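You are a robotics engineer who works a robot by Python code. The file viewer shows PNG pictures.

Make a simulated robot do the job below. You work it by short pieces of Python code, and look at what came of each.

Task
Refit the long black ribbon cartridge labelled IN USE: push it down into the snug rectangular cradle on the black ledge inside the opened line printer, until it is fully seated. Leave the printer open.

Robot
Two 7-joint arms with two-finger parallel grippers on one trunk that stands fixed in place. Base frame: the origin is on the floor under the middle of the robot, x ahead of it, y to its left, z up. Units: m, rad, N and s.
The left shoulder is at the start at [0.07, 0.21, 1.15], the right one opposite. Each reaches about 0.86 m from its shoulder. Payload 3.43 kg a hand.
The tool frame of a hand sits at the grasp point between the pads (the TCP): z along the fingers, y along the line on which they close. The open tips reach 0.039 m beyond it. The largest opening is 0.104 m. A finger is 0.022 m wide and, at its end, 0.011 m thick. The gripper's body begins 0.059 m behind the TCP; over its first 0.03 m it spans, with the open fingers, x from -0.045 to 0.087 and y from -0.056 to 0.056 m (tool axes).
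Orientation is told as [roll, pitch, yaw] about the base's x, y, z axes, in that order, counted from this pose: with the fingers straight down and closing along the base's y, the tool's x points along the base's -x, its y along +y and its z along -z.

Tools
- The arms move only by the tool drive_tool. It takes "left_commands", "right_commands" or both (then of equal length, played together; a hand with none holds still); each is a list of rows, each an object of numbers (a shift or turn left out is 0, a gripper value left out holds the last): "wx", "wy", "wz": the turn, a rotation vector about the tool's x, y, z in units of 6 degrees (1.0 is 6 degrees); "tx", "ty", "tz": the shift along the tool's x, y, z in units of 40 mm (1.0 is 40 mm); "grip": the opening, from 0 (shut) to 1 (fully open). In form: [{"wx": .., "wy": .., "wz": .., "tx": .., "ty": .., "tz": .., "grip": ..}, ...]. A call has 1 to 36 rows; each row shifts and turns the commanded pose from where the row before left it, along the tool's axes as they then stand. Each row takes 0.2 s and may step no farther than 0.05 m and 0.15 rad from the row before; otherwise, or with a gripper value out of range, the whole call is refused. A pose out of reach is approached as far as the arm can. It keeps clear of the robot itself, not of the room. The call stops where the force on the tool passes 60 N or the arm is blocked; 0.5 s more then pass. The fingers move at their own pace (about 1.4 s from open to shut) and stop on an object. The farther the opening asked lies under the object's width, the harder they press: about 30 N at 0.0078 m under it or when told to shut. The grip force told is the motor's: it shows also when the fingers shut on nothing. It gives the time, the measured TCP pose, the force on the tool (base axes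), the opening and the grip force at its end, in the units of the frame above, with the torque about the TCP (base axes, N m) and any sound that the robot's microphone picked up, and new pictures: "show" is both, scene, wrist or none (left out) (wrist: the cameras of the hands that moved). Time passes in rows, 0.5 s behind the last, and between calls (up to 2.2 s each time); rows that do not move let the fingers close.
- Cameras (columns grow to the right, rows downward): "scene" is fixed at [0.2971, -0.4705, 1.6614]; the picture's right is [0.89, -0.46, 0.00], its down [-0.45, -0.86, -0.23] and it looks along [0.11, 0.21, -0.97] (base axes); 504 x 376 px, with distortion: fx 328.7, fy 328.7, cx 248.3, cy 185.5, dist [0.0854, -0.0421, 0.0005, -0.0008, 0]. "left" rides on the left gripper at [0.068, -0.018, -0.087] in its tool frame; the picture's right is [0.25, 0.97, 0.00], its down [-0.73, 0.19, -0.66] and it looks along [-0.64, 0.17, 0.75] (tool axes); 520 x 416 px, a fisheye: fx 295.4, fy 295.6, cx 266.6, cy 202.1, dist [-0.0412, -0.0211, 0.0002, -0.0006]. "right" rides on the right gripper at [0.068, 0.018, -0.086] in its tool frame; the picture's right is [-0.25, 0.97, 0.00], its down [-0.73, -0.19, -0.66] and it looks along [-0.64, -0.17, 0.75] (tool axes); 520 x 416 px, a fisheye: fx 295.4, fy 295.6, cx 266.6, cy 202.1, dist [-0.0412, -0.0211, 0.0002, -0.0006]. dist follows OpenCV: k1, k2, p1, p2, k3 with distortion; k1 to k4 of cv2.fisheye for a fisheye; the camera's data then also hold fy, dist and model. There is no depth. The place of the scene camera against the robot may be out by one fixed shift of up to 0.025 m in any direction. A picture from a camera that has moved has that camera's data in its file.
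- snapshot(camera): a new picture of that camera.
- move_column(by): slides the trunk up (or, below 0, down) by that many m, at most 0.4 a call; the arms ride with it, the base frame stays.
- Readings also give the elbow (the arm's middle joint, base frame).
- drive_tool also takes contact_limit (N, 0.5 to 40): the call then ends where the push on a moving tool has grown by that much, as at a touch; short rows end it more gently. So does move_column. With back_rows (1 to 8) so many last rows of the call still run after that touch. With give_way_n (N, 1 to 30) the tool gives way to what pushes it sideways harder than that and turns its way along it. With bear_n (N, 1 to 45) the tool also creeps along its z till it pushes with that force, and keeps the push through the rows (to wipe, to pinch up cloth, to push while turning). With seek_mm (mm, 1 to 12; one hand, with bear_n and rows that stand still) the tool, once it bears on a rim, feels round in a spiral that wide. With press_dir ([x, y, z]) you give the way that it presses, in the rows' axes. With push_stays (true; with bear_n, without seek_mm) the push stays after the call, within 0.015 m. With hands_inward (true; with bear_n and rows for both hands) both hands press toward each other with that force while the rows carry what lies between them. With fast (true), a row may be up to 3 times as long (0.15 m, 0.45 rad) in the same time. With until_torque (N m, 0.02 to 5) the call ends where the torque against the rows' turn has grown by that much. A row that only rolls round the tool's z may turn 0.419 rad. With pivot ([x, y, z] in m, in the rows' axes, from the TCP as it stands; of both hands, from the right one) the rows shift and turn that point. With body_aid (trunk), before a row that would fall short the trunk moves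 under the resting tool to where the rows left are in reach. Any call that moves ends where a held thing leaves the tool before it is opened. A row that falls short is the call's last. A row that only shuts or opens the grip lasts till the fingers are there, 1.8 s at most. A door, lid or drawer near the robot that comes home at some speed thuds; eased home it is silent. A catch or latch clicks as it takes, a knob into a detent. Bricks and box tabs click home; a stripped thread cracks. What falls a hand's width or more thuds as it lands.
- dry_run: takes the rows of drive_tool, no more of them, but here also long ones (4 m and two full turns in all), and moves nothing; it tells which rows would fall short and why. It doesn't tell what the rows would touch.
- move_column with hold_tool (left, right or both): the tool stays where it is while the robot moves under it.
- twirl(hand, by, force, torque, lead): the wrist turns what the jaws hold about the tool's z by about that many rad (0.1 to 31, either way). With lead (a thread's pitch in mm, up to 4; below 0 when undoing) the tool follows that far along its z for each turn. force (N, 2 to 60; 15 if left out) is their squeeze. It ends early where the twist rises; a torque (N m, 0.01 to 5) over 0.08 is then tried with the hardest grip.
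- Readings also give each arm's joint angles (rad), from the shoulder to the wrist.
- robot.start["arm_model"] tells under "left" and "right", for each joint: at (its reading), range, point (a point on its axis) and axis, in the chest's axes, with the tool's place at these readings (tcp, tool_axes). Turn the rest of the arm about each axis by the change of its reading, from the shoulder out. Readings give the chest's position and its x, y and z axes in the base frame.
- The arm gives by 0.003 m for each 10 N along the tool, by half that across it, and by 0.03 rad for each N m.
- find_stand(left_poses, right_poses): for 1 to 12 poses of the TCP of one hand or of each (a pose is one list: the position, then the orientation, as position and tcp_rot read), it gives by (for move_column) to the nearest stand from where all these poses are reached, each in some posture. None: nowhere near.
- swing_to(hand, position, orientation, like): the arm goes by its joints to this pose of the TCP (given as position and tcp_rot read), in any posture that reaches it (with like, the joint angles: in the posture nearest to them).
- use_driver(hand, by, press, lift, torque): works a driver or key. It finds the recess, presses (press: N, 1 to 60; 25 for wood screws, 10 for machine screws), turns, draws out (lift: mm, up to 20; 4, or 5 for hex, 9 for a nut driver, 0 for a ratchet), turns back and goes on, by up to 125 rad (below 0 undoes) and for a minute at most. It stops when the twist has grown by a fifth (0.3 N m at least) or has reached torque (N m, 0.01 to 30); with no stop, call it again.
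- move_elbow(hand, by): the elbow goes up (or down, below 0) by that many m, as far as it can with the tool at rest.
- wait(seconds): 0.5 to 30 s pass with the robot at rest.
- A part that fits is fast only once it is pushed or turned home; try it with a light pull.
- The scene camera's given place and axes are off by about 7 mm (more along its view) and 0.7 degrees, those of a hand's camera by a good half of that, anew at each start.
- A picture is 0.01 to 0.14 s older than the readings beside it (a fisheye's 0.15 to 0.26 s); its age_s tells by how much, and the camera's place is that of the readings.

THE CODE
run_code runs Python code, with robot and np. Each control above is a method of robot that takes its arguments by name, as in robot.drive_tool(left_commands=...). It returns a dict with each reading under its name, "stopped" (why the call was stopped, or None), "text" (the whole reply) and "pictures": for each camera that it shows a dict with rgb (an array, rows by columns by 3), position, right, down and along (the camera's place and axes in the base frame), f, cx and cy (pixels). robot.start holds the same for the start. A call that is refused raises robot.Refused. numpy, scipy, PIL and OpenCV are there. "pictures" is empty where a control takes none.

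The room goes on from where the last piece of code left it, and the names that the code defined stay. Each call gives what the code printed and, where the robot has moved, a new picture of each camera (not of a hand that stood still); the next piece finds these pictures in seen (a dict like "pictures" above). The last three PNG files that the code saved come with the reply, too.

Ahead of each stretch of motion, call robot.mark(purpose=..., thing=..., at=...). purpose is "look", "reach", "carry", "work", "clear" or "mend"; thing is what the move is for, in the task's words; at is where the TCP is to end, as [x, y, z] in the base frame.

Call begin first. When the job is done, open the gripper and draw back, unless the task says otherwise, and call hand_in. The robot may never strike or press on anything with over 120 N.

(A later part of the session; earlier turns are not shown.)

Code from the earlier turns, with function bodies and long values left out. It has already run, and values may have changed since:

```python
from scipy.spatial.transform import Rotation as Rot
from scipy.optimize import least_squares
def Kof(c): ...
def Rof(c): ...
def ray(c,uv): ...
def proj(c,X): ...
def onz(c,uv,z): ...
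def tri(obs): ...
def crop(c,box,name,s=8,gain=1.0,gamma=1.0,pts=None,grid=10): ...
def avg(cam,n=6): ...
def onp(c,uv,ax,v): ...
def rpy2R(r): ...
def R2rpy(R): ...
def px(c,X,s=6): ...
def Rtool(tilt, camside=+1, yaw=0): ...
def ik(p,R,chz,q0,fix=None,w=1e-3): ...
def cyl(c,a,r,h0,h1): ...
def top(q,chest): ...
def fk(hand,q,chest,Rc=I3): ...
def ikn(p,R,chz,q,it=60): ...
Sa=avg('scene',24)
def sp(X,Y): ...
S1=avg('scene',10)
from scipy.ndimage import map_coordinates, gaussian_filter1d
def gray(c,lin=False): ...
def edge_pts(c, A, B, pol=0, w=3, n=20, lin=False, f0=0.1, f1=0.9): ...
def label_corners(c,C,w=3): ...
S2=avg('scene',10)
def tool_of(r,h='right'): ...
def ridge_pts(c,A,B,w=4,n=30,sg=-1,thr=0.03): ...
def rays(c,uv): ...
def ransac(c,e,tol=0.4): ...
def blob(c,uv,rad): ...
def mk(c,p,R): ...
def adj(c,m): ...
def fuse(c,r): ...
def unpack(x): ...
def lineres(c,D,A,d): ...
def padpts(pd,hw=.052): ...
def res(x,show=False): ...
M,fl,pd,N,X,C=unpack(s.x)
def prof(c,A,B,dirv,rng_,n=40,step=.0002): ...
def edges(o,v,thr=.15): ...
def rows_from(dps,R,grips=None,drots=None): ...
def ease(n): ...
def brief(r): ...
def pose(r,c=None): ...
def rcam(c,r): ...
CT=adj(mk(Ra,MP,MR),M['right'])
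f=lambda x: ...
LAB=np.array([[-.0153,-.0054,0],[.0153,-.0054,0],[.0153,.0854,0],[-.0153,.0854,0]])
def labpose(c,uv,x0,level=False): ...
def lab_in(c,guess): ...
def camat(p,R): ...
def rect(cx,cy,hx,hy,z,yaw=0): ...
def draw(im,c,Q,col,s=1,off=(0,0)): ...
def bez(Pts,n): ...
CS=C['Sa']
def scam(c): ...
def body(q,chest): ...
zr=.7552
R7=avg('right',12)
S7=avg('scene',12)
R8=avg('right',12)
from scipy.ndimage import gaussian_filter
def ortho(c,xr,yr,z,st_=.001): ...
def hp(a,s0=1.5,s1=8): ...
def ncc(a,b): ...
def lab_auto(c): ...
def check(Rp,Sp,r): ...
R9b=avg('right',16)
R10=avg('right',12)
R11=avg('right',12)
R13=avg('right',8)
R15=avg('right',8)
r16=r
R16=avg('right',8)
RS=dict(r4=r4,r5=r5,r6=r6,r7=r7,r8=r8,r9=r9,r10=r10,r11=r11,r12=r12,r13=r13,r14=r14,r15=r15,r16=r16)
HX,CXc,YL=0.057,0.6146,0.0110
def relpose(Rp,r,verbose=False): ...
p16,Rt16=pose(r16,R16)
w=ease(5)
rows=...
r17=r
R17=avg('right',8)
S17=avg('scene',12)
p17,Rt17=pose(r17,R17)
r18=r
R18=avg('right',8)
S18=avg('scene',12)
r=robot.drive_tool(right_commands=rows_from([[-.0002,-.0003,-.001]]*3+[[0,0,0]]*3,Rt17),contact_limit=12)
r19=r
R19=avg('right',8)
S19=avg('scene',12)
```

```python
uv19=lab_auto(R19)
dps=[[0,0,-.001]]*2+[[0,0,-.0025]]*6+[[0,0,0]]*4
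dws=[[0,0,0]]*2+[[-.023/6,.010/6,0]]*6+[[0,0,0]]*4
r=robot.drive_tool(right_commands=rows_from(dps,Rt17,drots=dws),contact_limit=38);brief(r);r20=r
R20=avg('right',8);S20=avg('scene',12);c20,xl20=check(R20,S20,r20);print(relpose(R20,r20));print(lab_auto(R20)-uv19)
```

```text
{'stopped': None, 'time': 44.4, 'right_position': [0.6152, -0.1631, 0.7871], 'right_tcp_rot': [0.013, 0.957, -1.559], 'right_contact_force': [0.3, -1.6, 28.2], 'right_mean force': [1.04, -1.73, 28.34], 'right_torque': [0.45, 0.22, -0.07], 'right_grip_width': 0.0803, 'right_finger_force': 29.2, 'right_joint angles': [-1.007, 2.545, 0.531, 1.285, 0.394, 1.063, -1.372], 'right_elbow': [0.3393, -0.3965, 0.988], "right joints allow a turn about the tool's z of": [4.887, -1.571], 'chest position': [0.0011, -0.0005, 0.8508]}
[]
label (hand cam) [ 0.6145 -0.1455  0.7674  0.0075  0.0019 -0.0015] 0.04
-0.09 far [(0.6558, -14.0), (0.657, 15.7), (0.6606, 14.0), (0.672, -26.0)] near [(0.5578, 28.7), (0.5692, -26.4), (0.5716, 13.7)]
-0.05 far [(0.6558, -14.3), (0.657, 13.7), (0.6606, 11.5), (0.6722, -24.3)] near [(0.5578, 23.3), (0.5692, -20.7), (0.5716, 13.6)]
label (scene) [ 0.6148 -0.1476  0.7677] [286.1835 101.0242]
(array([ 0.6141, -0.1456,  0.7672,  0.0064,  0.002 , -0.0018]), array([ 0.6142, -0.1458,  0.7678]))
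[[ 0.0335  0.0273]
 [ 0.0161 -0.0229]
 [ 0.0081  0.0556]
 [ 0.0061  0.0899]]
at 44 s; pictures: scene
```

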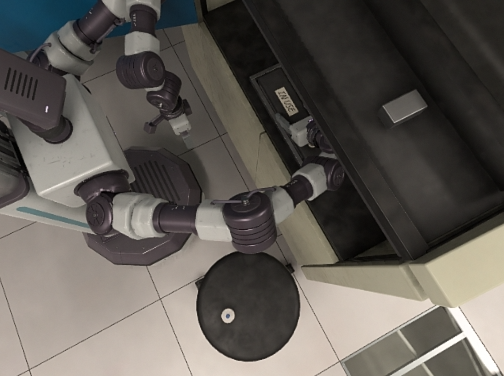

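```python
robot.mark(purpose='work',thing='ease off and check the ribbon cartridge with a light pull',at=[0.615,-0.163,0.788])
w=np.array([3,3,2.5,2,1.5,1.2,1,.8])/15
r=robot.drive_tool(right_commands=rows_from(np.vstack([np.outer(w,[0,0,.015]),np.zeros((3,3))]),Rt17,drots=np.vstack([np.outer(w,[.023,-.010,0]),np.zeros((3,3))])));brief(r);r21=r
R21=avg('right',8);S21=avg('scene',12);c21,xl21=check(R21,S21,r21);print(relpose(R21,r21));print(lab_auto(R21)-uv19)
```

```text
{'stopped': None, 'time': 46.6, 'right_position': [0.6136, -0.1627, 0.7863], 'right_tcp_rot': [0.011, 0.956, -1.56], 'right_contact_force': [0.3, 0.1, -1.6], 'right_mean force': [-0.33, -0.42, -0.6], 'right_torque': [0.09, -0.04, -0.02], 'right_grip_width': 0.0803, 'right_finger_force': 29.5, 'right_joint angles': [-0.995, 2.543, 0.525, 1.3, 0.391, 1.056, -1.374], 'right_elbow': [0.3373, -0.3961, 0.9924], "right joints allow a turn about the tool's z of": [4.887, -1.571], 'chest position': [0.0041, -0.0004, 0.8499]}
[]
label (hand cam) [ 0.6137 -0.1452  0.7679  0.0054  0.0003 -0.    ] 0.05
-0.09 far [(0.6562, 17.3), (0.6598, 15.6), (0.6714, -26.6)] near [(0.557, 29.0), (0.5684, -27.2), (0.5706, 14.9)]
-0.05 far [(0.6564, 15.7), (0.66, 12.8), (0.6714, -25.0)] near [(0.557, 23.5), (0.5684, -22.0), (0.5706, 14.7)]
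label (scene) [ 0.6146 -0.1467  0.7681] [285.9849 100.7239]
(array([ 0.6139, -0.1452,  0.7674,  0.0046,  0.0002, -0.0012]), array([ 0.614 , -0.1454,  0.7679]))
[[-0.0155  0.0843]
 [-0.0044 -0.1923]
 [ 0.0341  0.1484]
 [ 0.1236  0.1177]]
at 47 s; pictures: scene
```

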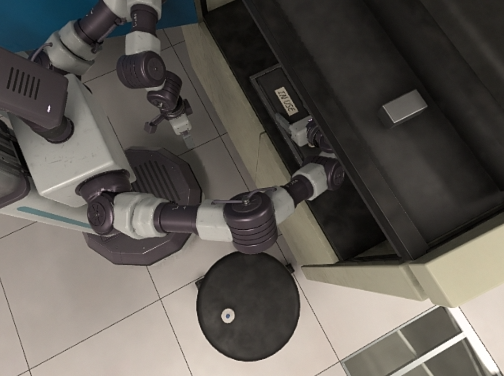

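```python
# register each hand picture to R20 on the cradle and ledge (static things), then give the label's pose
def regist(Rp,r):
    c=rcam(Rp,r)
    def grid(xr,yr,z,s): xx,yy=np.meshgrid(np.arange(*xr,s[0]),np.arange(*yr,s[1]));return np.c_[xx.ravel(),yy.ravel(),np.full(xx.size,z)]
    G=[grid((.554,.566),(-.1,.026),zr,(.0004,.002)),grid((.558,.566),(.004,.027),zr,(.0005,.0003)),grid((.554,.566),(-.208,-.19),zr,(.0004,.001)),grid((.668,.675),(-.09,-.03),zr,(.0004,.002)),grid((.70,.77),(-.13,-.04),.7375,(.002,.002)),grid((-.15,.25),(.45,.9),0,(.008,.008))]
    g0=gaussian_filter(gray(R20),.8);g1=gaussian_filter(gray(Rp),.8)
    def sm(g,c,X): p=proj(c,X);v=map_coordinates(g,[p[:,1],p[:,0]],order=1,mode='nearest');return (v-v.mean())/v.std()
    T=[sm(g0,c20,X) for X in G]
    m=least_squares(lambda m:np.concatenate([sm(g1,adj(c,m),X)-t for X,t in zip(G,T)]),np.zeros(6),x_scale=.001,diff_step=None,loss='soft_l1',f_scale=.2).x
    return adj(c,m)
RS.update(r18=r18,r19=r19,r20=r20,r21=r21)
for k,Rp in (('r9',R9b),('r10',R10),('r11',R11),('r13',R13),('r15',R15),('r16',R16),('r18',R18),('r19',R19),('r20',R20),('r21',R21)):
    cc=regist(Rp,RS[k]);uv=lab_auto(Rp);a=labpose(cc,uv,[.615,-.145,.77])[0];b=labpose(cc,uv,[.615,-.145,.77],True)[0]
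    print(k,np.round(a*1000,2),np.round(b[[0,1,2,5]]*1000,2))
print('left end',edges(*prof(c20,[.56,0,zr],[.566,0,zr],[0,1,0],(-.01,.028))))
```

```text
r9 [ 615.58 -144.73  767.32    7.69   -3.15   -2.84] [ 615.68 -144.98  768.12   -1.91]
r10 [ 615.51 -144.59  767.82    1.79   12.26    0.9 ] [ 615.51 -144.66  768.03    0.54]
r11 [ 615.51 -144.25  768.07   -3.74   13.88    3.32] [ 615.43 -144.15  767.7     2.29]
r13 [ 614.52 -144.98  767.28    7.23    3.1     0.59] [ 614.6  -145.23  768.05    1.16]
r15 [ 614.69 -145.54  768.7     0.37    7.1    -1.67] [ 614.68 -145.56  768.76   -1.97]
r16 [ 615.38 -145.27  773.15  -12.91   20.01    2.05] [ 615.15 -144.91  771.84   -0.31]
r18 [ 615.91 -143.78  772.7     5.28   11.44    0.25] [ 615.95 -143.97  773.28    0.27]
r19 [ 614.86 -145.1   769.3     8.22    7.59   -1.81] [ 614.96 -145.38  770.18   -1.32]
r20 [ 614.48 -145.47  767.35    7.49    1.88   -1.49] [ 614.57 -145.72  768.14   -0.81]
r21 [ 614.28 -144.35  767.5     6.88    0.49   -1.37] [ 614.37 -144.58  768.23   -0.67]
left end [(0.0108, 27.8), (0.0134, -28.1), (0.0236, -10.7)]
at 47 s; pictures: none, as the robot has not moved
```

```python
r=robot.drive_tool(right_commands=rows_from([[0,0,.0007]]*3+[[0,0,0]]*4,Rt17));brief(r);r22=r
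R22=avg('right',8);S22=avg('scene',12);c22,xl22=check(R22,S22,r22);print(relpose(R22,r22));print(lab_auto(R22)-uv19)
```

```text
{'stopped': None, 'time': 48.1, 'right_position': [0.6153, -0.1614, 0.7883], 'right_tcp_rot': [0.011, 0.956, -1.561], 'right_contact_force': [0.7, -0.5, -2.2], 'right_mean force': [-0.37, -0.25, -2.25], 'right_torque': [-0.04, 0.01, 0.02], 'right_grip_width': 0.0803, 'right_finger_force': 29.2, 'right_joint angles': [-0.991, 2.543, 0.527, 1.299, 0.391, 1.058, -1.37], 'right_elbow': [0.3348, -0.3969, 0.9956], "right joints allow a turn about the tool's z of": [4.887, -1.571], 'chest position': [0.0043, -0.0005, 0.8499]}
[]
label (hand cam) [ 0.6142 -0.1445  0.7699  0.0052  0.0011 -0.0015] 0.07
-0.09 far [(0.6558, -8.0), (0.6568, 10.8), (0.66, 13.8), (0.6716, -26.4)] near [(0.5572, 27.2), (0.5684, -25.8), (0.5704, 13.7)]
-0.05 far [(0.6558, -8.2), (0.657, 8.9), (0.6604, 10.4), (0.6718, -24.0)] near [(0.557, 22.2), (0.5686, -21.1), (0.5704, 13.3)]
label (scene) [ 0.6149 -0.1465  0.7701] [286.1216 100.2663]
(array([ 0.6143, -0.1446,  0.7693,  0.0042,  0.0011, -0.0019]), array([ 0.6143, -0.1448,  0.7698]))
[[-0.0498  0.0425]
 [ 0.0004 -0.102 ]
 [ 0.029   0.133 ]
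 [ 0.1403  0.1298]]
at 48 s; pictures: scene
```

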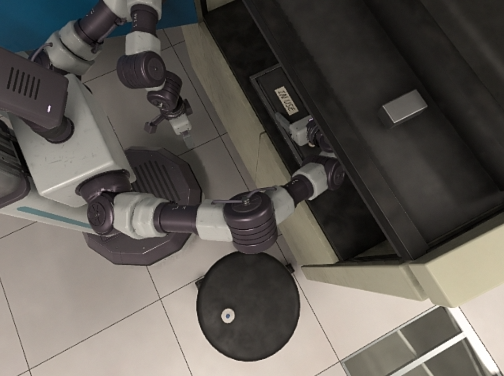

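```python
RS['r22']=r22
def relcam(Rp,r):
    c=rcam(Rp,r);obs=[]
    for x,segs in ((CXc-HX,[(-.203,-.185),(-.1,-.0)]),(CXc+HX,[(-.09,-.025)])):
        for y0,y1 in segs:
            for ya in np.arange(y0,y1-.005,.012):
                o,v=prof(c,[0,ya,zr],[0,ya+.012,zr],[1,0,0],(x-.003,x+.003),step=.00005);d=gaussian_filter1d(v,6,order=1)*(1 if x<.6 else -1)
                obs.append((x,rays(c,proj(c,[o[d.argmax()],ya+.006,zr]))))
    f=lambda m:np.concatenate([np.concatenate([lineres(adj(c,m),D,[x,0,zr],[0,1,0]) for x,D in obs])/.15,m/([.001]*3+[.0015]*3)])
    return adj(c,least_squares(f,np.zeros(6),x_scale=.001,loss='soft_l1').x)
for k,Rp in (('r7',R7),('r8',R8),('r9',R9b),('r10',R10),('r11',R11),('r13',R13),('r15',R15),('r16',R16),('r18',R18),('r19',R19),('r20',R20),('r21',R21),('r22',R22)):
    cc=relcam(Rp,RS[k]);Rt=Rof(cc)@Rof(CT).T;pt=cc['position']-Rt@CT['position'];hw=RS[k]['right_grip_width']/2;ex=-.0027 if hw>.042 else -.0038
    Q=pt+padpts(pd+[0,ex,ex],hw)[[1,5]]@Rt.T
    print(k,'pad corners over rim (near, far) mm',np.round((Q[:,2]-zr)*1000,2),'x',np.round((Q[:,0]-CXc)*1000,1),RS[k].get('right_mean force',RS[k]['right_contact_force']))
```

```text
r7 pad corners over rim (near, far) mm [4.33 4.11] x [-38.1  42. ] [-0.9, -1.0, -0.8]
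r8 pad corners over rim (near, far) mm [2.75 3.47] x [-37.7  42.4] [4.42, 0.45, 7.41]
r9 pad corners over rim (near, far) mm [2.75 3.36] x [-41.8  45.5] [3.7, -0.9, 2.2]
r10 pad corners over rim (near, far) mm [6.82 7.19] x [-39.8  40.5] [0.7, 0.3, -0.1]
r11 pad corners over rim (near, far) mm [5.77 7.09] x [-40.1  40.2] [-0.55, -0.37, 24.65]
r13 pad corners over rim (near, far) mm [2.6  3.55] x [-40.2  40.1] [-1.22, -1.75, 36.36]
r15 pad corners over rim (near, far) mm [4.21 4.32] x [-40.   40.3] [-0.44, -0.05, 0.07]
r16 pad corners over rim (near, far) mm [8.06 8.08] x [-40.2  40.1] [-0.02, 0.03, -0.32]
r18 pad corners over rim (near, far) mm [7.78 8.25] x [-39.3  41. ] [-0.11, 0.16, -1.91]
r19 pad corners over rim (near, far) mm [4.61 5.16] x [-40.   40.3] [0.51, -0.01, -2.24]
r20 pad corners over rim (near, far) mm [2.68 3.21] x [-40.1  40.2] [1.04, -1.73, 28.34]
r21 pad corners over rim (near, far) mm [2.8  3.29] x [-40.3  40. ] [-0.33, -0.42, -0.6]
r22 pad corners over rim (near, far) mm [4.74 5.22] x [-39.9  40.4] [-0.37, -0.25, -2.25]
at 48 s; pictures: none, as the robot has not moved
```

```python
robot.mark(purpose='mend',thing='grip the ribbon cartridge higher, as the pads had slid down to the rim',at=[0.615,-0.162,0.790])
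rows=rows_from([[.0002,0,-.001],[0,0,-.0006]],Rt17)+[{'grip':0.83}]+rows_from([[0,0,.0017]]*2,Rt17,drots=[[0,.003,0]]*2)+[{'tz':0.0},{'grip':0.0}]
r=robot.drive_tool(right_commands=rows);brief(r);r23=r;RS['r23']=r
R23=avg('right',8);S23=avg('scene',12);c23,xl23=check(R23,S23,r23);print(relpose(R23,r23))
def corners(Rp,r):
    cc=relcam(Rp,r);Rt=Rof(cc)@Rof(CT).T;pt=cc['position']-Rt@CT['position'];hw=r['right_grip_width']/2;ex=-.0027 if hw>.042 else -.0038
    Q=pt+padpts(pd+[0,ex,ex],hw)[[1,5]]@Rt.T;print('finger clearance to rim (near, far) mm',np.round((Q[:,2]-zr)*1000-[2.7,3.4],2))
corners(R23,r23)
```

```text
{'stopped': None, 'time': 50.9, 'right_position': [0.615, -0.1617, 0.7905], 'right_tcp_rot': [0.006, 0.958, -1.563], 'right_contact_force': [0.0, -0.2, -1.2], 'right_mean force': [-0.12, 0.16, 0.02], 'right_torque': [-0.21, -0.01, -0.03], 'right_grip_width': 0.0803, 'right_finger_force': 29.3, 'right_joint angles': [-0.991, 2.541, 0.529, 1.297, 0.391, 1.063, -1.365], 'right_elbow': [0.3348, -0.3969, 0.9956], "right joints allow a turn about the tool's z of": [4.887, -1.571], 'chest position': [0.0041, -0.0004, 0.85]}
[]
label (hand cam) [ 0.6138 -0.1449  0.7676  0.009  -0.0003  0.0007] 0.07
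-0.09 far [(0.6554, -11.4), (0.6564, 17.0), (0.66, 15.5), (0.6716, -26.3)] near [(0.5572, 26.3), (0.5684, -27.2), (0.5708, 14.3)]
-0.05 far [(0.6564, 16.4), (0.66, 11.8), (0.6716, -24.3)] near [(0.557, 21.5), (0.5686, -22.1), (0.5706, 14.4)]
label (scene) [ 0.6146 -0.1468  0.7679] [285.9903 100.7808]
(array([ 0.6138, -0.145 ,  0.7671,  0.0078, -0.0002, -0.0005]), array([ 0.6139, -0.1453,  0.768 ]))
finger clearance to rim (near, far) mm [4.28 3.8 ]
at 51 s; pictures: scene
```

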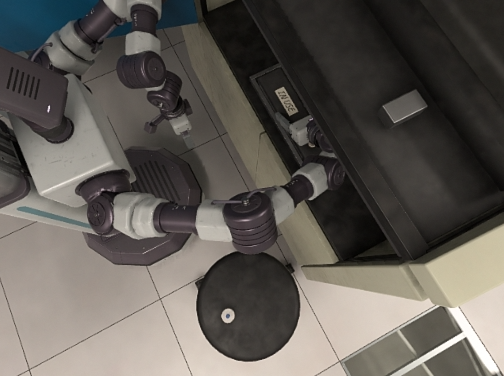

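```python
p23,Rt23=pose(r23,R23);uv23=lab_auto(R23)
robot.mark(purpose='work',thing='push the ribbon cartridge home in the cradle',at=[0.615,-0.162,0.790])
dps=[[0,0,-.016/6]]*6+[[0,0,0]]*3
dws=[[-.025/6,.011/6,0]]*6+[[0,0,0]]*3
r=robot.drive_tool(right_commands=rows_from(dps,Rt23,drots=dws),contact_limit=38);brief(r);r24=r
R24=avg('right',8);S24=avg('scene',12);c24,xl24=check(R24,S24,r24);print(relpose(R24,r24));print(lab_auto(R24)-uv23);corners(R24,r24)
if r24['stopped'] is None:
    robot.mark(purpose='work',thing='ease off and check the ribbon cartridge with a light pull',at=[0.615,-0.162,0.791])
    w=np.array([3,3,2.5,2,1.5,1.2,1,.8])/15
    r=robot.drive_tool(right_commands=rows_from(np.vstack([np.outer(w,[0,0,.0148]),np.zeros((3,3))]),Rt23,drots=np.vstack([np.outer(w,[.021,-.010,0]),np.zeros((3,3))])));brief(r);r25=r
    R25=avg('right',8);S25=avg('scene',12);c25,xl25=check(R25,S25,r25);print(relpose(R25,r25));print(lab_auto(R25)-uv23);corners(R25,r25)
```

```text
{'stopped': None, 'time': 52.9, 'right_position': [0.6149, -0.1618, 0.7902], 'right_tcp_rot': [0.016, 0.959, -1.556], 'right_contact_force': [0.1, 1.3, 31.0], 'right_mean force': [-0.41, 0.75, 31.85], 'right_torque': [0.7, 0.04, -0.1], 'right_grip_width': 0.0803, 'right_finger_force': 29.3, 'right_joint angles': [-1.005, 2.545, 0.532, 1.279, 0.398, 1.068, -1.365], 'right_elbow': [0.3383, -0.3928, 0.9922], "right joints allow a turn about the tool's z of": [4.887, -1.571], 'chest position': [0.0003, -0.0009, 0.8503]}
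[]
label (hand cam) [ 0.6137 -0.1449  0.7675  0.0076 -0.0002 -0.0003] 0.04
-0.09 far [(0.6564, 16.5), (0.6598, 15.2), (0.6714, -25.4)] near [(0.557, 27.4), (0.5682, -27.8), (0.5708, 13.9)]
-0.05 far [(0.6564, 15.6), (0.66, 11.8), (0.6716, -24.4)] near [(0.557, 22.3), (0.5684, -22.2), (0.5708, 13.1)]
label (scene) [ 0.6147 -0.1469  0.7678] [286.0222 100.8165]
(array([ 0.6139, -0.145 ,  0.767 ,  0.0071, -0.0003, -0.0005]), array([ 0.614 , -0.1452,  0.7677]))
[[-0.2844 -0.3175]
 [ 0.0283 -0.1625]
 [ 0.0307 -0.153 ]
 [ 0.0817 -0.3916]]
finger clearance to rim (near, far) mm [3.51 3.51]
{'stopped': None, 'time': 55.2, 'right_position': [0.6155, -0.1614, 0.7904], 'right_tcp_rot': [0.006, 0.953, -1.565], 'right_contact_force': [-0.7, -2.6, 3.7], 'right_mean force': [-0.54, -1.59, 3.05], 'right_torque': [0.04, -0.25, 0.01], 'right_grip_width': 0.0803, 'right_finger_force': 29.2, 'right_joint angles': [-0.993, 2.546, 0.529, 1.29, 0.393, 1.066, -1.361], 'right_elbow': [0.3393, -0.3955, 0.9926], "right joints allow a turn about the tool's z of": [4.887, -1.571], 'chest position': [0.0039, -0.0018, 0.8506]}
[]
label (hand cam) [ 0.6139 -0.1441  0.7682  0.0071  0.0045 -0.0003] 0.04
-0.09 far [(0.6554, -9.5), (0.6564, 14.4), (0.6598, 13.7), (0.6712, -25.9)] near [(0.5566, 27.5), (0.5678, -27.0), (0.5706, 13.5)]
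-0.05 far [(0.6554, -10.2), (0.6564, 13.8), (0.6598, 12.2), (0.6714, -24.3)] near [(0.5566, 22.2), (0.568, -21.6), (0.5706, 12.3)]
label (scene) [ 0.615  -0.1469  0.7685] [286.1544 100.6511]
(array([ 0.6145, -0.1442,  0.7673,  0.0067,  0.0043,  0.0004]), array([ 0.6145, -0.1444,  0.768 ]))
[[-0.3229 -0.3248]
 [ 0.0083 -0.1755]
 [-0.0631 -0.5163]
 [-0.0925 -0.7001]]
finger clearance to rim (near, far) mm [3.93 3.52]
at 55 s; pictures: scene
```

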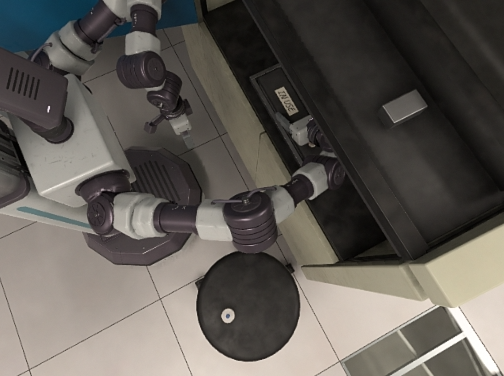

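```python
r=robot.drive_tool(right_commands=rows_from([[0,0,.001]]*4+[[0,0,0]]*4,Rt23,drots=[[.001,-.001,0]]*2+[[0,0,0]]*6),contact_limit=7);brief(r);r26=r
R26=avg('right',8);S26=avg('scene',12);c26,xl26=check(R26,S26,r26);print(relpose(R26,r26));print(lab_auto(R26)-uv23);corners(R26,r26)
```

```text
{'stopped': None, 'time': 57.0, 'right_position': [0.6146, -0.1618, 0.7915], 'right_tcp_rot': [0.002, 0.956, -1.565], 'right_contact_force': [-0.1, -0.1, -2.7], 'right_mean force': [0.17, -0.04, -2.17], 'right_torque': [-0.02, 0.0, 0.0], 'right_grip_width': 0.0803, 'right_finger_force': 29.4, 'right_joint angles': [-0.988, 2.545, 0.529, 1.293, 0.393, 1.068, -1.36], 'right_elbow': [0.3364, -0.3943, 0.9962], "right joints allow a turn about the tool's z of": [4.887, -1.571], 'chest position': [0.0044, -0.0019, 0.8505]}
[]
label (hand cam) [ 0.6134 -0.1446  0.7693  0.0076  0.0069  0.0005] 0.09
-0.09 far [(0.6562, 16.5), (0.6596, 14.6), (0.6712, -26.2)] near [(0.557, 27.5), (0.5682, -24.3), (0.5698, 12.5)]
-0.05 far [(0.6562, 15.3), (0.6598, 12.2), (0.6714, -24.7)] near [(0.5572, 21.5), (0.5684, -16.8), (0.57, 8.4)]
label (scene) [ 0.6146 -0.1467  0.7696] [286.0283 100.4691]
(array([ 0.6137, -0.1447,  0.7691,  0.0073,  0.0068,  0.0003]), array([ 0.6138, -0.1449,  0.7699]))
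[[-0.3111 -0.2494]
 [ 0.0085 -0.2113]
 [-0.0868 -0.5214]
 [-0.1297 -0.7677]]
finger clearance to rim (near, far) mm [5.8  5.21]
at 57 s; pictures: scene
```

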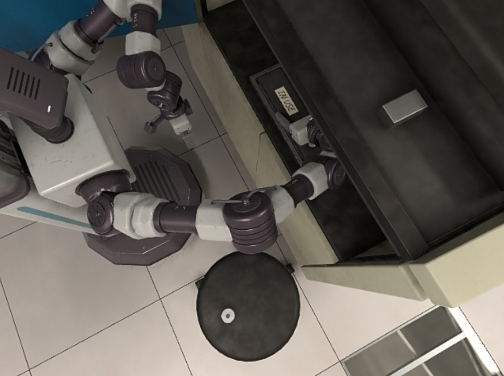

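```python
robot.mark(purpose='reach',thing='top of the ribbon cartridge, to push it home with the fingertips',at=[0.615,-0.166,0.798])
rows=rows_from([[.0003,0,-.001],[.0002,0,-.001]],Rt23,drots=[[0,-.002,0]]*2)+[{'tz':0.0},{'grip':0.83}]+rows_from([[0,-.001,.004],[0,-.002,.005],[0,-.001,.0035],[0,0,0]],Rt23)+[{'grip':0.38}]
r=robot.drive_tool(right_commands=rows);brief(r);r27=r
S27=avg('scene',12);R27=avg('right',8)
def scene_lab(Sp):
    Lw=np.array([.6146,-.1469,.768])+LAB;us=label_corners(scam(Sp),Lw,w=2.2);return us.mean(0)
print(scene_lab(S24),scene_lab(S27))
```

```text
{'stopped': None, 'time': 59.8, 'right_position': [0.6151, -0.1659, 0.804], 'right_tcp_rot': [0.009, 0.956, -1.56], 'right_contact_force': [-0.1, 0.2, -1.2], 'right_mean force': [-0.37, -0.19, 0.01], 'right_torque': [-0.01, -0.02, 0.0], 'right_grip_width': 0.0401, 'right_finger_force': 0.0, 'right_joint angles': [-0.974, 2.539, 0.536, 1.278, 0.391, 1.093, -1.346], 'right_elbow': [0.3312, -0.3982, 0.9989], "right joints allow a turn about the tool's z of": [5.061, -1.745], 'chest position': [0.0041, -0.0018, 0.8506]}
[]
[286.0138 100.8291] [285.8985 100.2136]
at 60 s; pictures: scene, right
```

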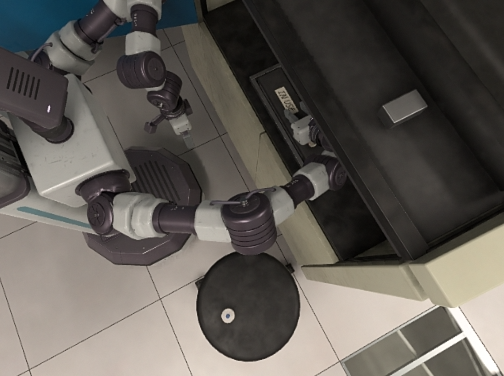

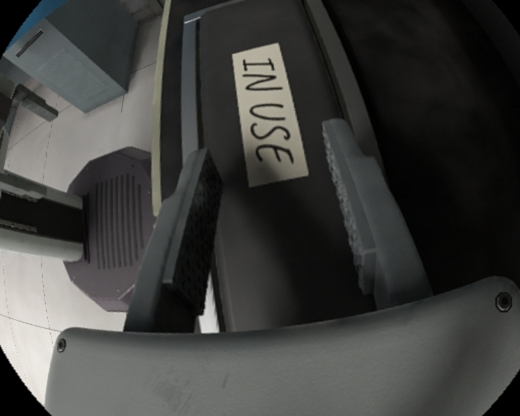

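```python
print(relpose(R27,r27))
p27,Rt27=pose(r27,R27);DN=[float(v) for v in Rt27.T@[0,0,-1]]
robot.mark(purpose='work',thing='push the ribbon cartridge home in the cradle',at=[0.615,-0.166,0.795])
r=robot.drive_tool(right_commands=[{'tz':0.0}]*16,bear_n=45,press_dir=DN);brief(r);r28=r
R28=avg('right',8);print(relpose(R28,r28))
```

```text
(array([ 0.6194, -0.1482,  0.7965, -0.2714,  0.6535, -0.0523]), array([ 0.6127, -0.1333,  0.7571]))
{'stopped': None, 'time': 63.2, 'right_position': [0.6138, -0.1651, 0.7945], 'right_tcp_rot': [0.018, 0.985, -1.55], 'right_contact_force': [-1.8, -1.7, 44.9], 'right_mean force': [-0.87, -1.68, 34.86], 'right_torque': [0.71, 0.82, 0.0], 'right_grip_width': 0.0383, 'right_finger_force': 0.1, 'right_joint angles': [-1.026, 2.527, 0.557, 1.258, 0.419, 1.089, -1.353], 'right_elbow': [0.3408, -0.4001, 0.9852], "right joints allow a turn about the tool's z of": [4.887, -1.571], 'chest position': [-0.0005, -0.0005, 0.8511]}
[]
(array([ 0.6174, -0.1423,  0.7795, -0.1485,  0.4537, -0.0131]), array([ 0.6137, -0.1339,  0.7596]))
at 63 s; pictures: scene, right
```

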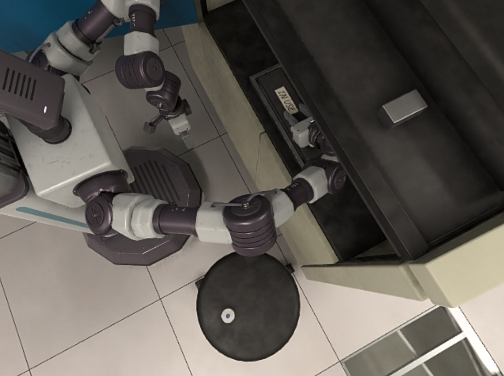

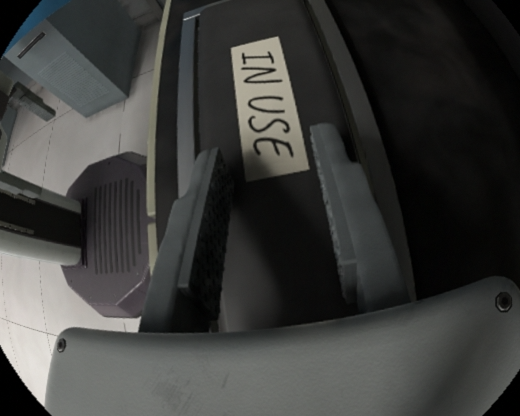

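```python
def relpose2(Rp,r):
    cc=relcam(Rp,r);uv=label_corners(cc,np.array([.614,-.145,.7675])+LAB,w=3);uv=lab_in(Rp,uv)
    a,e=labpose(cc,uv,[.615,-.145,.77]);return a,round(e,2),labpose(cc,uv,[.615,-.145,.77],True)[0][:3]
for k,Rp,rr in (('r24',R24,r24),('r27',R27,r27),('r28',R28,r28)): print(k,relpose2(Rp,rr))
```

```text
r24 (array([ 0.6139, -0.145 ,  0.7669,  0.0076,  0.0016, -0.0002]), np.float64(0.01), array([ 0.614 , -0.1452,  0.7677]))
r27 (array([ 0.6149, -0.1442,  0.7671,  0.0066, -0.0047,  0.0003]), np.float64(0.01), array([ 0.615 , -0.1444,  0.7678]))
r28 (array([ 0.6151, -0.1431,  0.7671,  0.0058,  0.0021,  0.0011]), np.float64(0.1), array([ 0.6152, -0.1433,  0.7677]))
at 63 s; pictures: none, as the robot has not moved
```

```python
robot.mark(purpose='clear',thing='ribbon cartridge seated in the cradle',at=[0.42,-0.30,0.84])
r=robot.drive_tool(right_commands=rows_from(np.vstack([np.outer(np.ones(5)/5,[0,0,.032]),np.zeros((2,3))]),Rt27));brief(r);r29=r
R29=avg('right',8);print(relpose2(R29,r29))
cc=relcam(R29,r29);print('left wall',edges(*prof(cc,[.56,0,zr],[.566,0,zr],[0,1,0],(-.01,.028))))
```

```text
{'stopped': None, 'time': 64.9, 'right_position': [0.6154, -0.1665, 0.8068], 'right_tcp_rot': [0.011, 0.955, -1.561], 'right_contact_force': [-0.1, -0.2, -0.8], 'right_mean force': [-0.3, -0.01, 0.16], 'right_torque': [0.05, -0.01, -0.01], 'right_grip_width': 0.0398, 'right_finger_force': 0.1, 'right_joint angles': [-0.97, 2.539, 0.532, 1.279, 0.396, 1.093, -1.342], 'right_elbow': [0.3305, -0.3988, 1.0014], "right joints allow a turn about the tool's z of": [5.061, -1.745], 'chest position': [0.0045, -0.0007, 0.8501]}
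[]
(array([ 0.6151, -0.1439,  0.7674,  0.0047, -0.0026,  0.0011]), np.float64(0.06), array([ 0.6152, -0.1441,  0.7679]))
left wall [(0.0104, 23.9), (0.013, -23.4), (0.023, -10.3)]
at 65 s; pictures: scene, right
```

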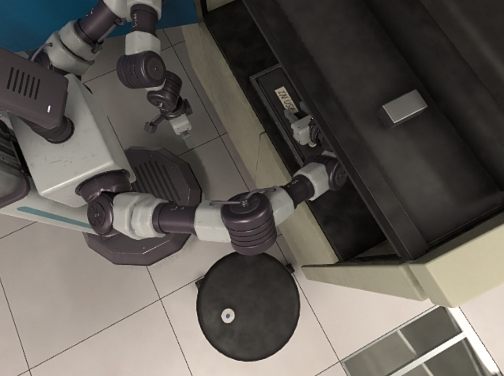

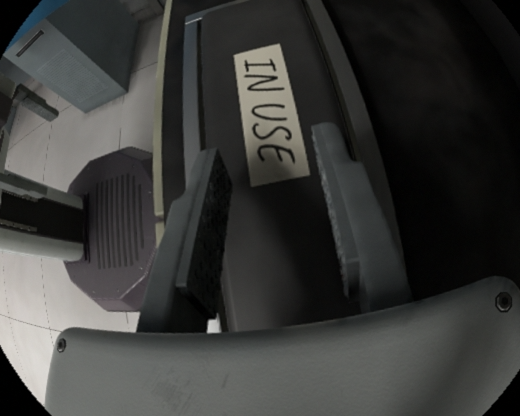

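```python
p29,Rt29=pose(r29,R29);cc=relcam(R29,r29);Rt=Rof(cc)@Rof(CT).T;pt=cc['position']-Rt@CT['position']
cc=relcam(R23,r23);Rt_=Rof(cc)@Rof(CT).T;pt_=cc['position']-Rt_@CT['position']
d=pt_+[.0012,.001,-.0004]-pt;dw=Rot.from_matrix(Rt_@Rt.T).as_rotvec();print(d,dw)
robot.mark(purpose='work',thing='check the pushed-home ribbon cartridge with a light pull',at=[0.616,-0.161,0.791])
w=ease(4)
rows=[{'grip':0.85}]+rows_from(np.outer(w,d),Rt29,drots=np.outer(w,dw))+[{'tz':0.0},{'grip':0.0}]
r=robot.drive_tool(right_commands=rows);brief(r);r30=r
R30=avg('right',8);print(relpose2(R30,r30));corners(R30,r30)
r=robot.drive_tool(right_commands=rows_from([[0,0,.001]]*3+[[0,0,0]]*4,Rt29),contact_limit=5);brief(r);r31=r
R31=avg('right',8);print(relpose2(R31,r31));corners(R31,r31)
```

```text
[ 0.0008  0.0049 -0.0149] [ 0.0018  0.0022 -0.0012]
{'stopped': None, 'time': 67.9, 'right_position': [0.6148, -0.1613, 0.7898], 'right_tcp_rot': [0.008, 0.956, -1.564], 'right_contact_force': [-0.2, -0.3, 0.1], 'right_mean force': [0.49, 0.03, -0.22], 'right_torque': [0.0, -0.04, 0.02], 'right_grip_width': 0.0799, 'right_finger_force': 29.3, 'right_joint angles': [-0.993, 2.546, 0.525, 1.292, 0.403, 1.063, -1.356], 'right_elbow': [0.3356, -0.3965, 0.9934], "right joints allow a turn about the tool's z of": [4.887, -1.571], 'chest position': [0.0046, -0.0006, 0.8501]}
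[]
(array([ 0.6148, -0.1446,  0.7671,  0.0069,  0.0028, -0.0002]), np.float64(0.05), array([ 0.6149, -0.1448,  0.7678]))
finger clearance to rim (near, far) mm [3.25 2.83]
{'stopped': None, 'time': 69.5, 'right_position': [0.6146, -0.1601, 0.7917], 'right_tcp_rot': [0.004, 0.957, -1.565], 'right_contact_force': [-0.4, 0.5, -2.1], 'right_mean force': [0.35, 0.09, -1.96], 'right_torque': [-0.04, 0.01, 0.01], 'right_grip_width': 0.0799, 'right_finger_force': 29.0, 'right_joint angles': [-0.991, 2.546, 0.529, 1.288, 0.401, 1.068, -1.351], 'right_elbow': [0.3365, -0.3943, 0.9969], "right joints allow a turn about the tool's z of": [4.887, -1.571], 'chest position': [0.0047, -0.0007, 0.8501]}
[]
(array([ 0.6148, -0.1436,  0.7693,  0.0091,  0.0074,  0.0004]), np.float64(0.04), array([ 0.6149, -0.1439,  0.7702]))
finger clearance to rim (near, far) mm [5.72 5.14]
at 70 s; pictures: scene, right
```

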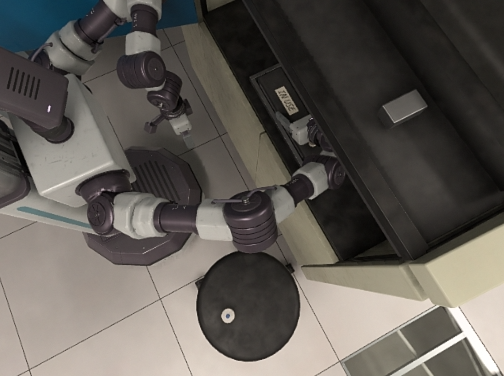

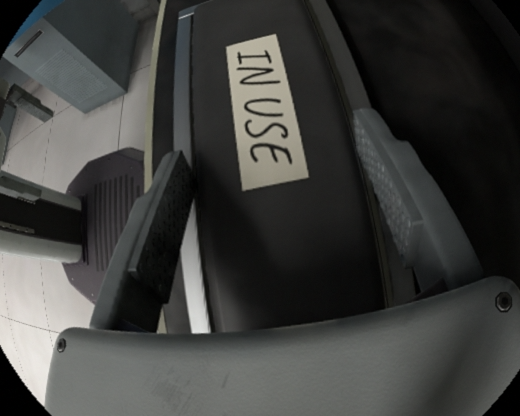

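```python
p31,Rt31=pose(r31,R31);q,e=ikn(p31+[0,0,.05],Rt31,.851,np.array(r31['right_joint angles']));tp=top(q,np.array([.003,-.003,.851]))[0];print('arm top',tp)
assert tp<1.045
uv31=lab_auto(R31)
robot.mark(purpose='work',thing='lift the ribbon cartridge clear and press it home again',at=[0.615,-0.161,0.790])
w=ease(7)
dps=np.vstack([np.outer(w,[0,-.0007,.05]),np.zeros((1,3)),np.outer(ease(8),[0,0,-.048])]);dws=np.vstack([np.outer(w,[-.002,-.006,-.001]),np.zeros((9,3))])
r=robot.drive_tool(right_commands=rows_from(dps,Rt31,drots=dws));brief(r);r32=r
R32=avg('right',8);print(relpose(R32,r32));corners(R32,r32);print(lab_auto(R32)-uv31)
```

```text
arm top 1.0288286749309177
{'stopped': None, 'time': 73.2, 'right_position': [0.6162, -0.1618, 0.7944], 'right_tcp_rot': [0.012, 0.954, -1.567], 'right_contact_force': [0.7, 1.0, -2.2], 'right_torque': [-0.01, -0.01, 0.02], 'right_grip_width': 0.0799, 'right_finger_force': 29.2, 'right_joint angles': [-0.976, 2.548, 0.513, 1.299, 0.405, 1.056, -1.347], 'right_elbow': [0.3386, -0.3987, 0.9967], "right joints allow a turn about the tool's z of": [4.887, -1.571], 'chest position': [0.0046, -0.0007, 0.8501]}
[]
(array([ 0.6151, -0.1453,  0.7718,  0.0028, -0.0001, -0.0092]), array([ 0.6152, -0.1454,  0.7721]))
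finger clearance to rim (near, far) mm [7.87 7.69]
[[ 0.0186  0.0007]
 [ 0.0083 -0.0059]
 [-0.0004 -0.0209]
 [-0.0303  0.0302]]
at 73 s; pictures: scene
```

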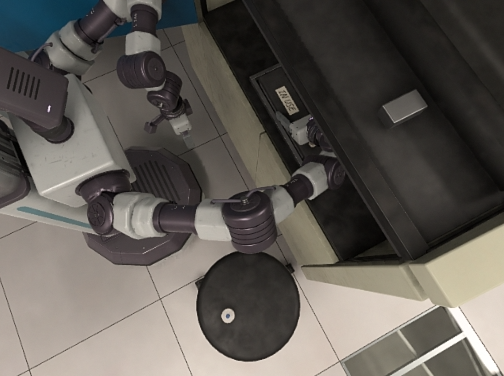

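```python
p32,Rt32=pose(r32,R32)
robot.mark(purpose='work',thing='push the ribbon cartridge home in the cradle',at=[0.615,-0.161,0.789])
dps=[[-.0005/3,.0007/3,-.0045/3]]*3+[[0,0,-.0165/6]]*6+[[0,0,0]]*4
dws=[[.001,0,.007/3]]*3+[[-.025/6,.011/6,0]]*6+[[0,0,0]]*4
r=robot.drive_tool(right_commands=rows_from(dps,Rt32,drots=dws),contact_limit=39);brief(r);r33=r
R33=avg('right',8);print(relpose2(R33,r33));corners(R33,r33)
```

```text
{'stopped': None, 'time': 76.0, 'right_position': [0.614, -0.1611, 0.7888], 'right_tcp_rot': [0.03, 0.958, -1.541], 'right_contact_force': [1.7, -1.1, 29.7], 'right_mean force': [0.78, 0.18, 28.76], 'right_torque': [0.68, 0.19, -0.12], 'right_grip_width': 0.0799, 'right_finger_force': 29.4, 'right_joint angles': [-1.0, 2.55, 0.515, 1.288, 0.422, 1.054, -1.36], 'right_elbow': [0.3399, -0.3955, 0.9933], "right joints allow a turn about the tool's z of": [4.887, -1.571], 'chest position': [0.0006, -0.0003, 0.8504]}
[]
(array([ 0.6143, -0.1444,  0.7674,  0.0049, -0.0021, -0.0004]), np.float64(0.14), array([ 0.6144, -0.1445,  0.7679]))
finger clearance to rim (near, far) mm [2.2  2.86]
at 76 s; pictures: scene, right
```

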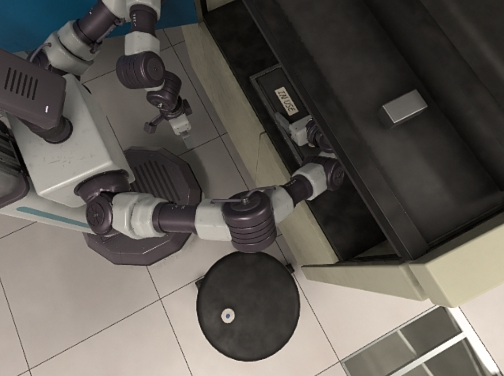

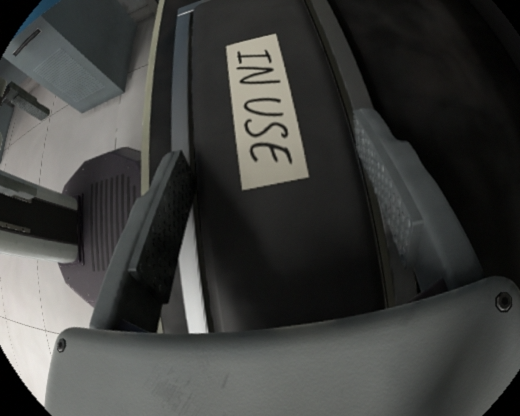

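```python
robot.mark(purpose='clear',thing='ribbon cartridge seated in the cradle',at=[0.41,-0.27,0.83])
w=np.array([3,3,2.5,2,1.5,1])/13
rows=rows_from(np.outer(w,[0,0,.0138]),Rt32,drots=np.outer(w,[.021,-.009,0]))+[{'tz':0.0},{'grip':0.85}]
a=np.array([.615,-.161,.788])
up=rows_from([[0,0,.004],[0,0,.009],[0,0,.012],[-.002,0,.009]],Rt32,grips=[.85,.9,1,1])
b=a+[-.002,0,.034]
path=bez([b,b+[-.08,0,.008],[.46,-.19,.83],[.41,-.27,.83]],10)
rows+=up+rows_from(np.diff(path,axis=0),Rt32,grips=1.0)
dr=robot.dry_run(right_commands=rows);print(dr['text'])
assert dr['text'].startswith('every row is in reach')
r=robot.drive_tool(right_commands=rows);brief(r);r34=r
R34=avg('right',12);S34=avg('scene',16);print(scene_lab(S24),scene_lab(S34))
crop(S34,(235,50,350,185),'a.png',s=8,gain=2,gamma=.8)
crop(R34,(330,0,520,280),'b.png',s=4,gain=2.5,gamma=.8,grid=20)
```

```text
every row is in reach
{'stopped': None, 'time': 81.0, 'right_position': [0.4114, -0.2715, 0.829], 'right_tcp_rot': [0.013, 0.955, -1.557], 'right_contact_force': [0.4, -0.1, 0.5], 'right_torque': [0.0, -0.01, 0.01], 'right_grip_width': 0.1042, 'right_finger_force': 0.0, 'right_joint angles': [-0.166, 2.208, -0.056, 1.965, 0.068, 1.079, -1.707], 'right_elbow': [0.133, -0.498, 1.0521], "right joints allow a turn about the tool's z of": [4.887, -1.396], 'chest position': [0.002, -0.0014, 0.8495]}
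[]
[286.0138 100.8291] [286.0188 100.6832]
at 81 s; pictures: scene, right, a.png, b.png
```

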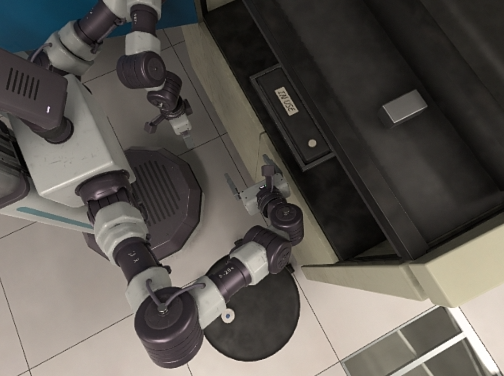

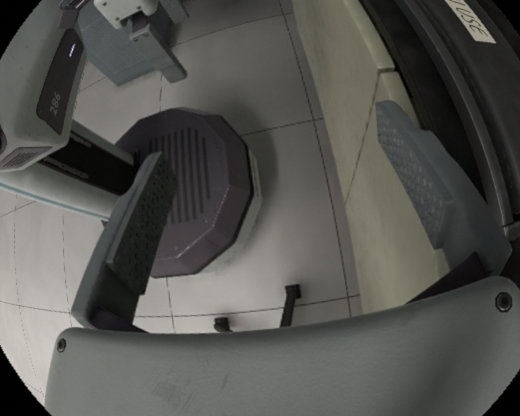

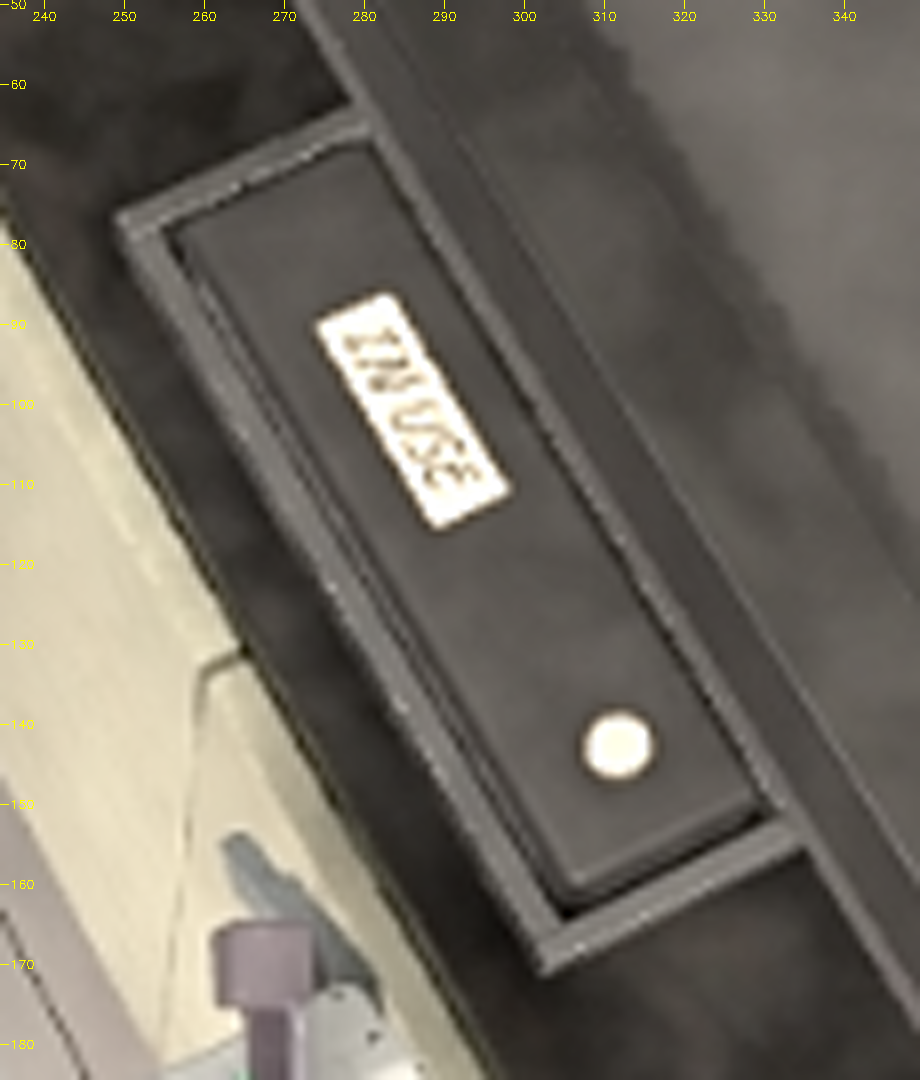

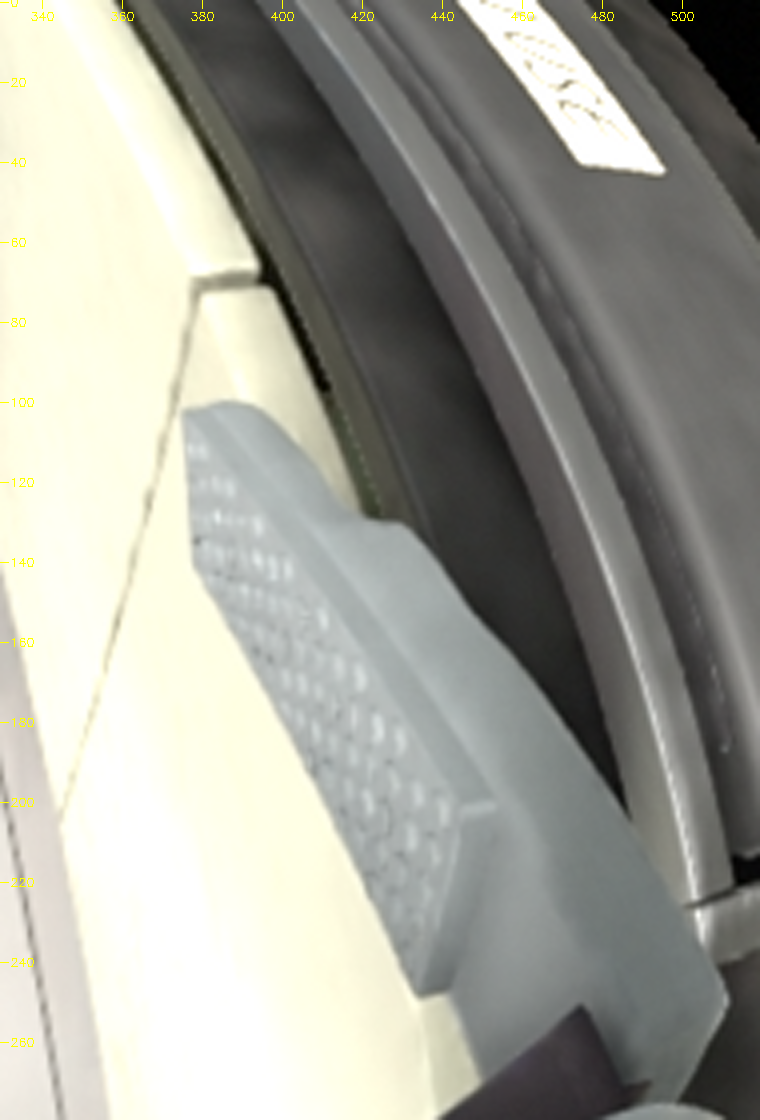

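```python
c34=rcam(R34,r34);us=label_corners(scam(S34),np.array([.6146,-.1469,.768])+LAB,w=2.2)
print('label',tri([(CS,us[0]),(c34,(474.8,40.3))]),tri([(CS,us[1]),(c34,(496,43))]))
print('rim',tri([(CS,(305.5,164.7)),(c34,(512.5,222.5))]))
print('spool on stool',blob(Sa,(223,315),14),blob(S34,(223,315),14),blob(S7,(223,315),14))
print('stool/door diff',np.abs(gray(S34)-gray(S1))[335:362,215:245].mean(),np.abs(gray(S34)-gray(S2))[0:30,165:200].mean())
```

```text
label (array([ 0.6006, -0.1516,  0.7657]), [array([0.1, 0.1]), array([-0.4, -0.3])]) (array([ 0.6314, -0.1515,  0.7658]), [array([0.2, 0.1]), array([-0.5, -0.5])])
rim (array([ 0.5727, -0.3022,  0.7503]), [array([0. , 0.8]), array([ 0.6, -3. ])])
spool on stool [227.5422 315.3537] [221.1707 312.2394] [227.5515 315.3365]
stool/door diff 0.004991164286334972 0.002623731822712267
at 81 s; pictures: none, as the robot has not moved
```

Request:
hand_in()

```text
Handed in.
```

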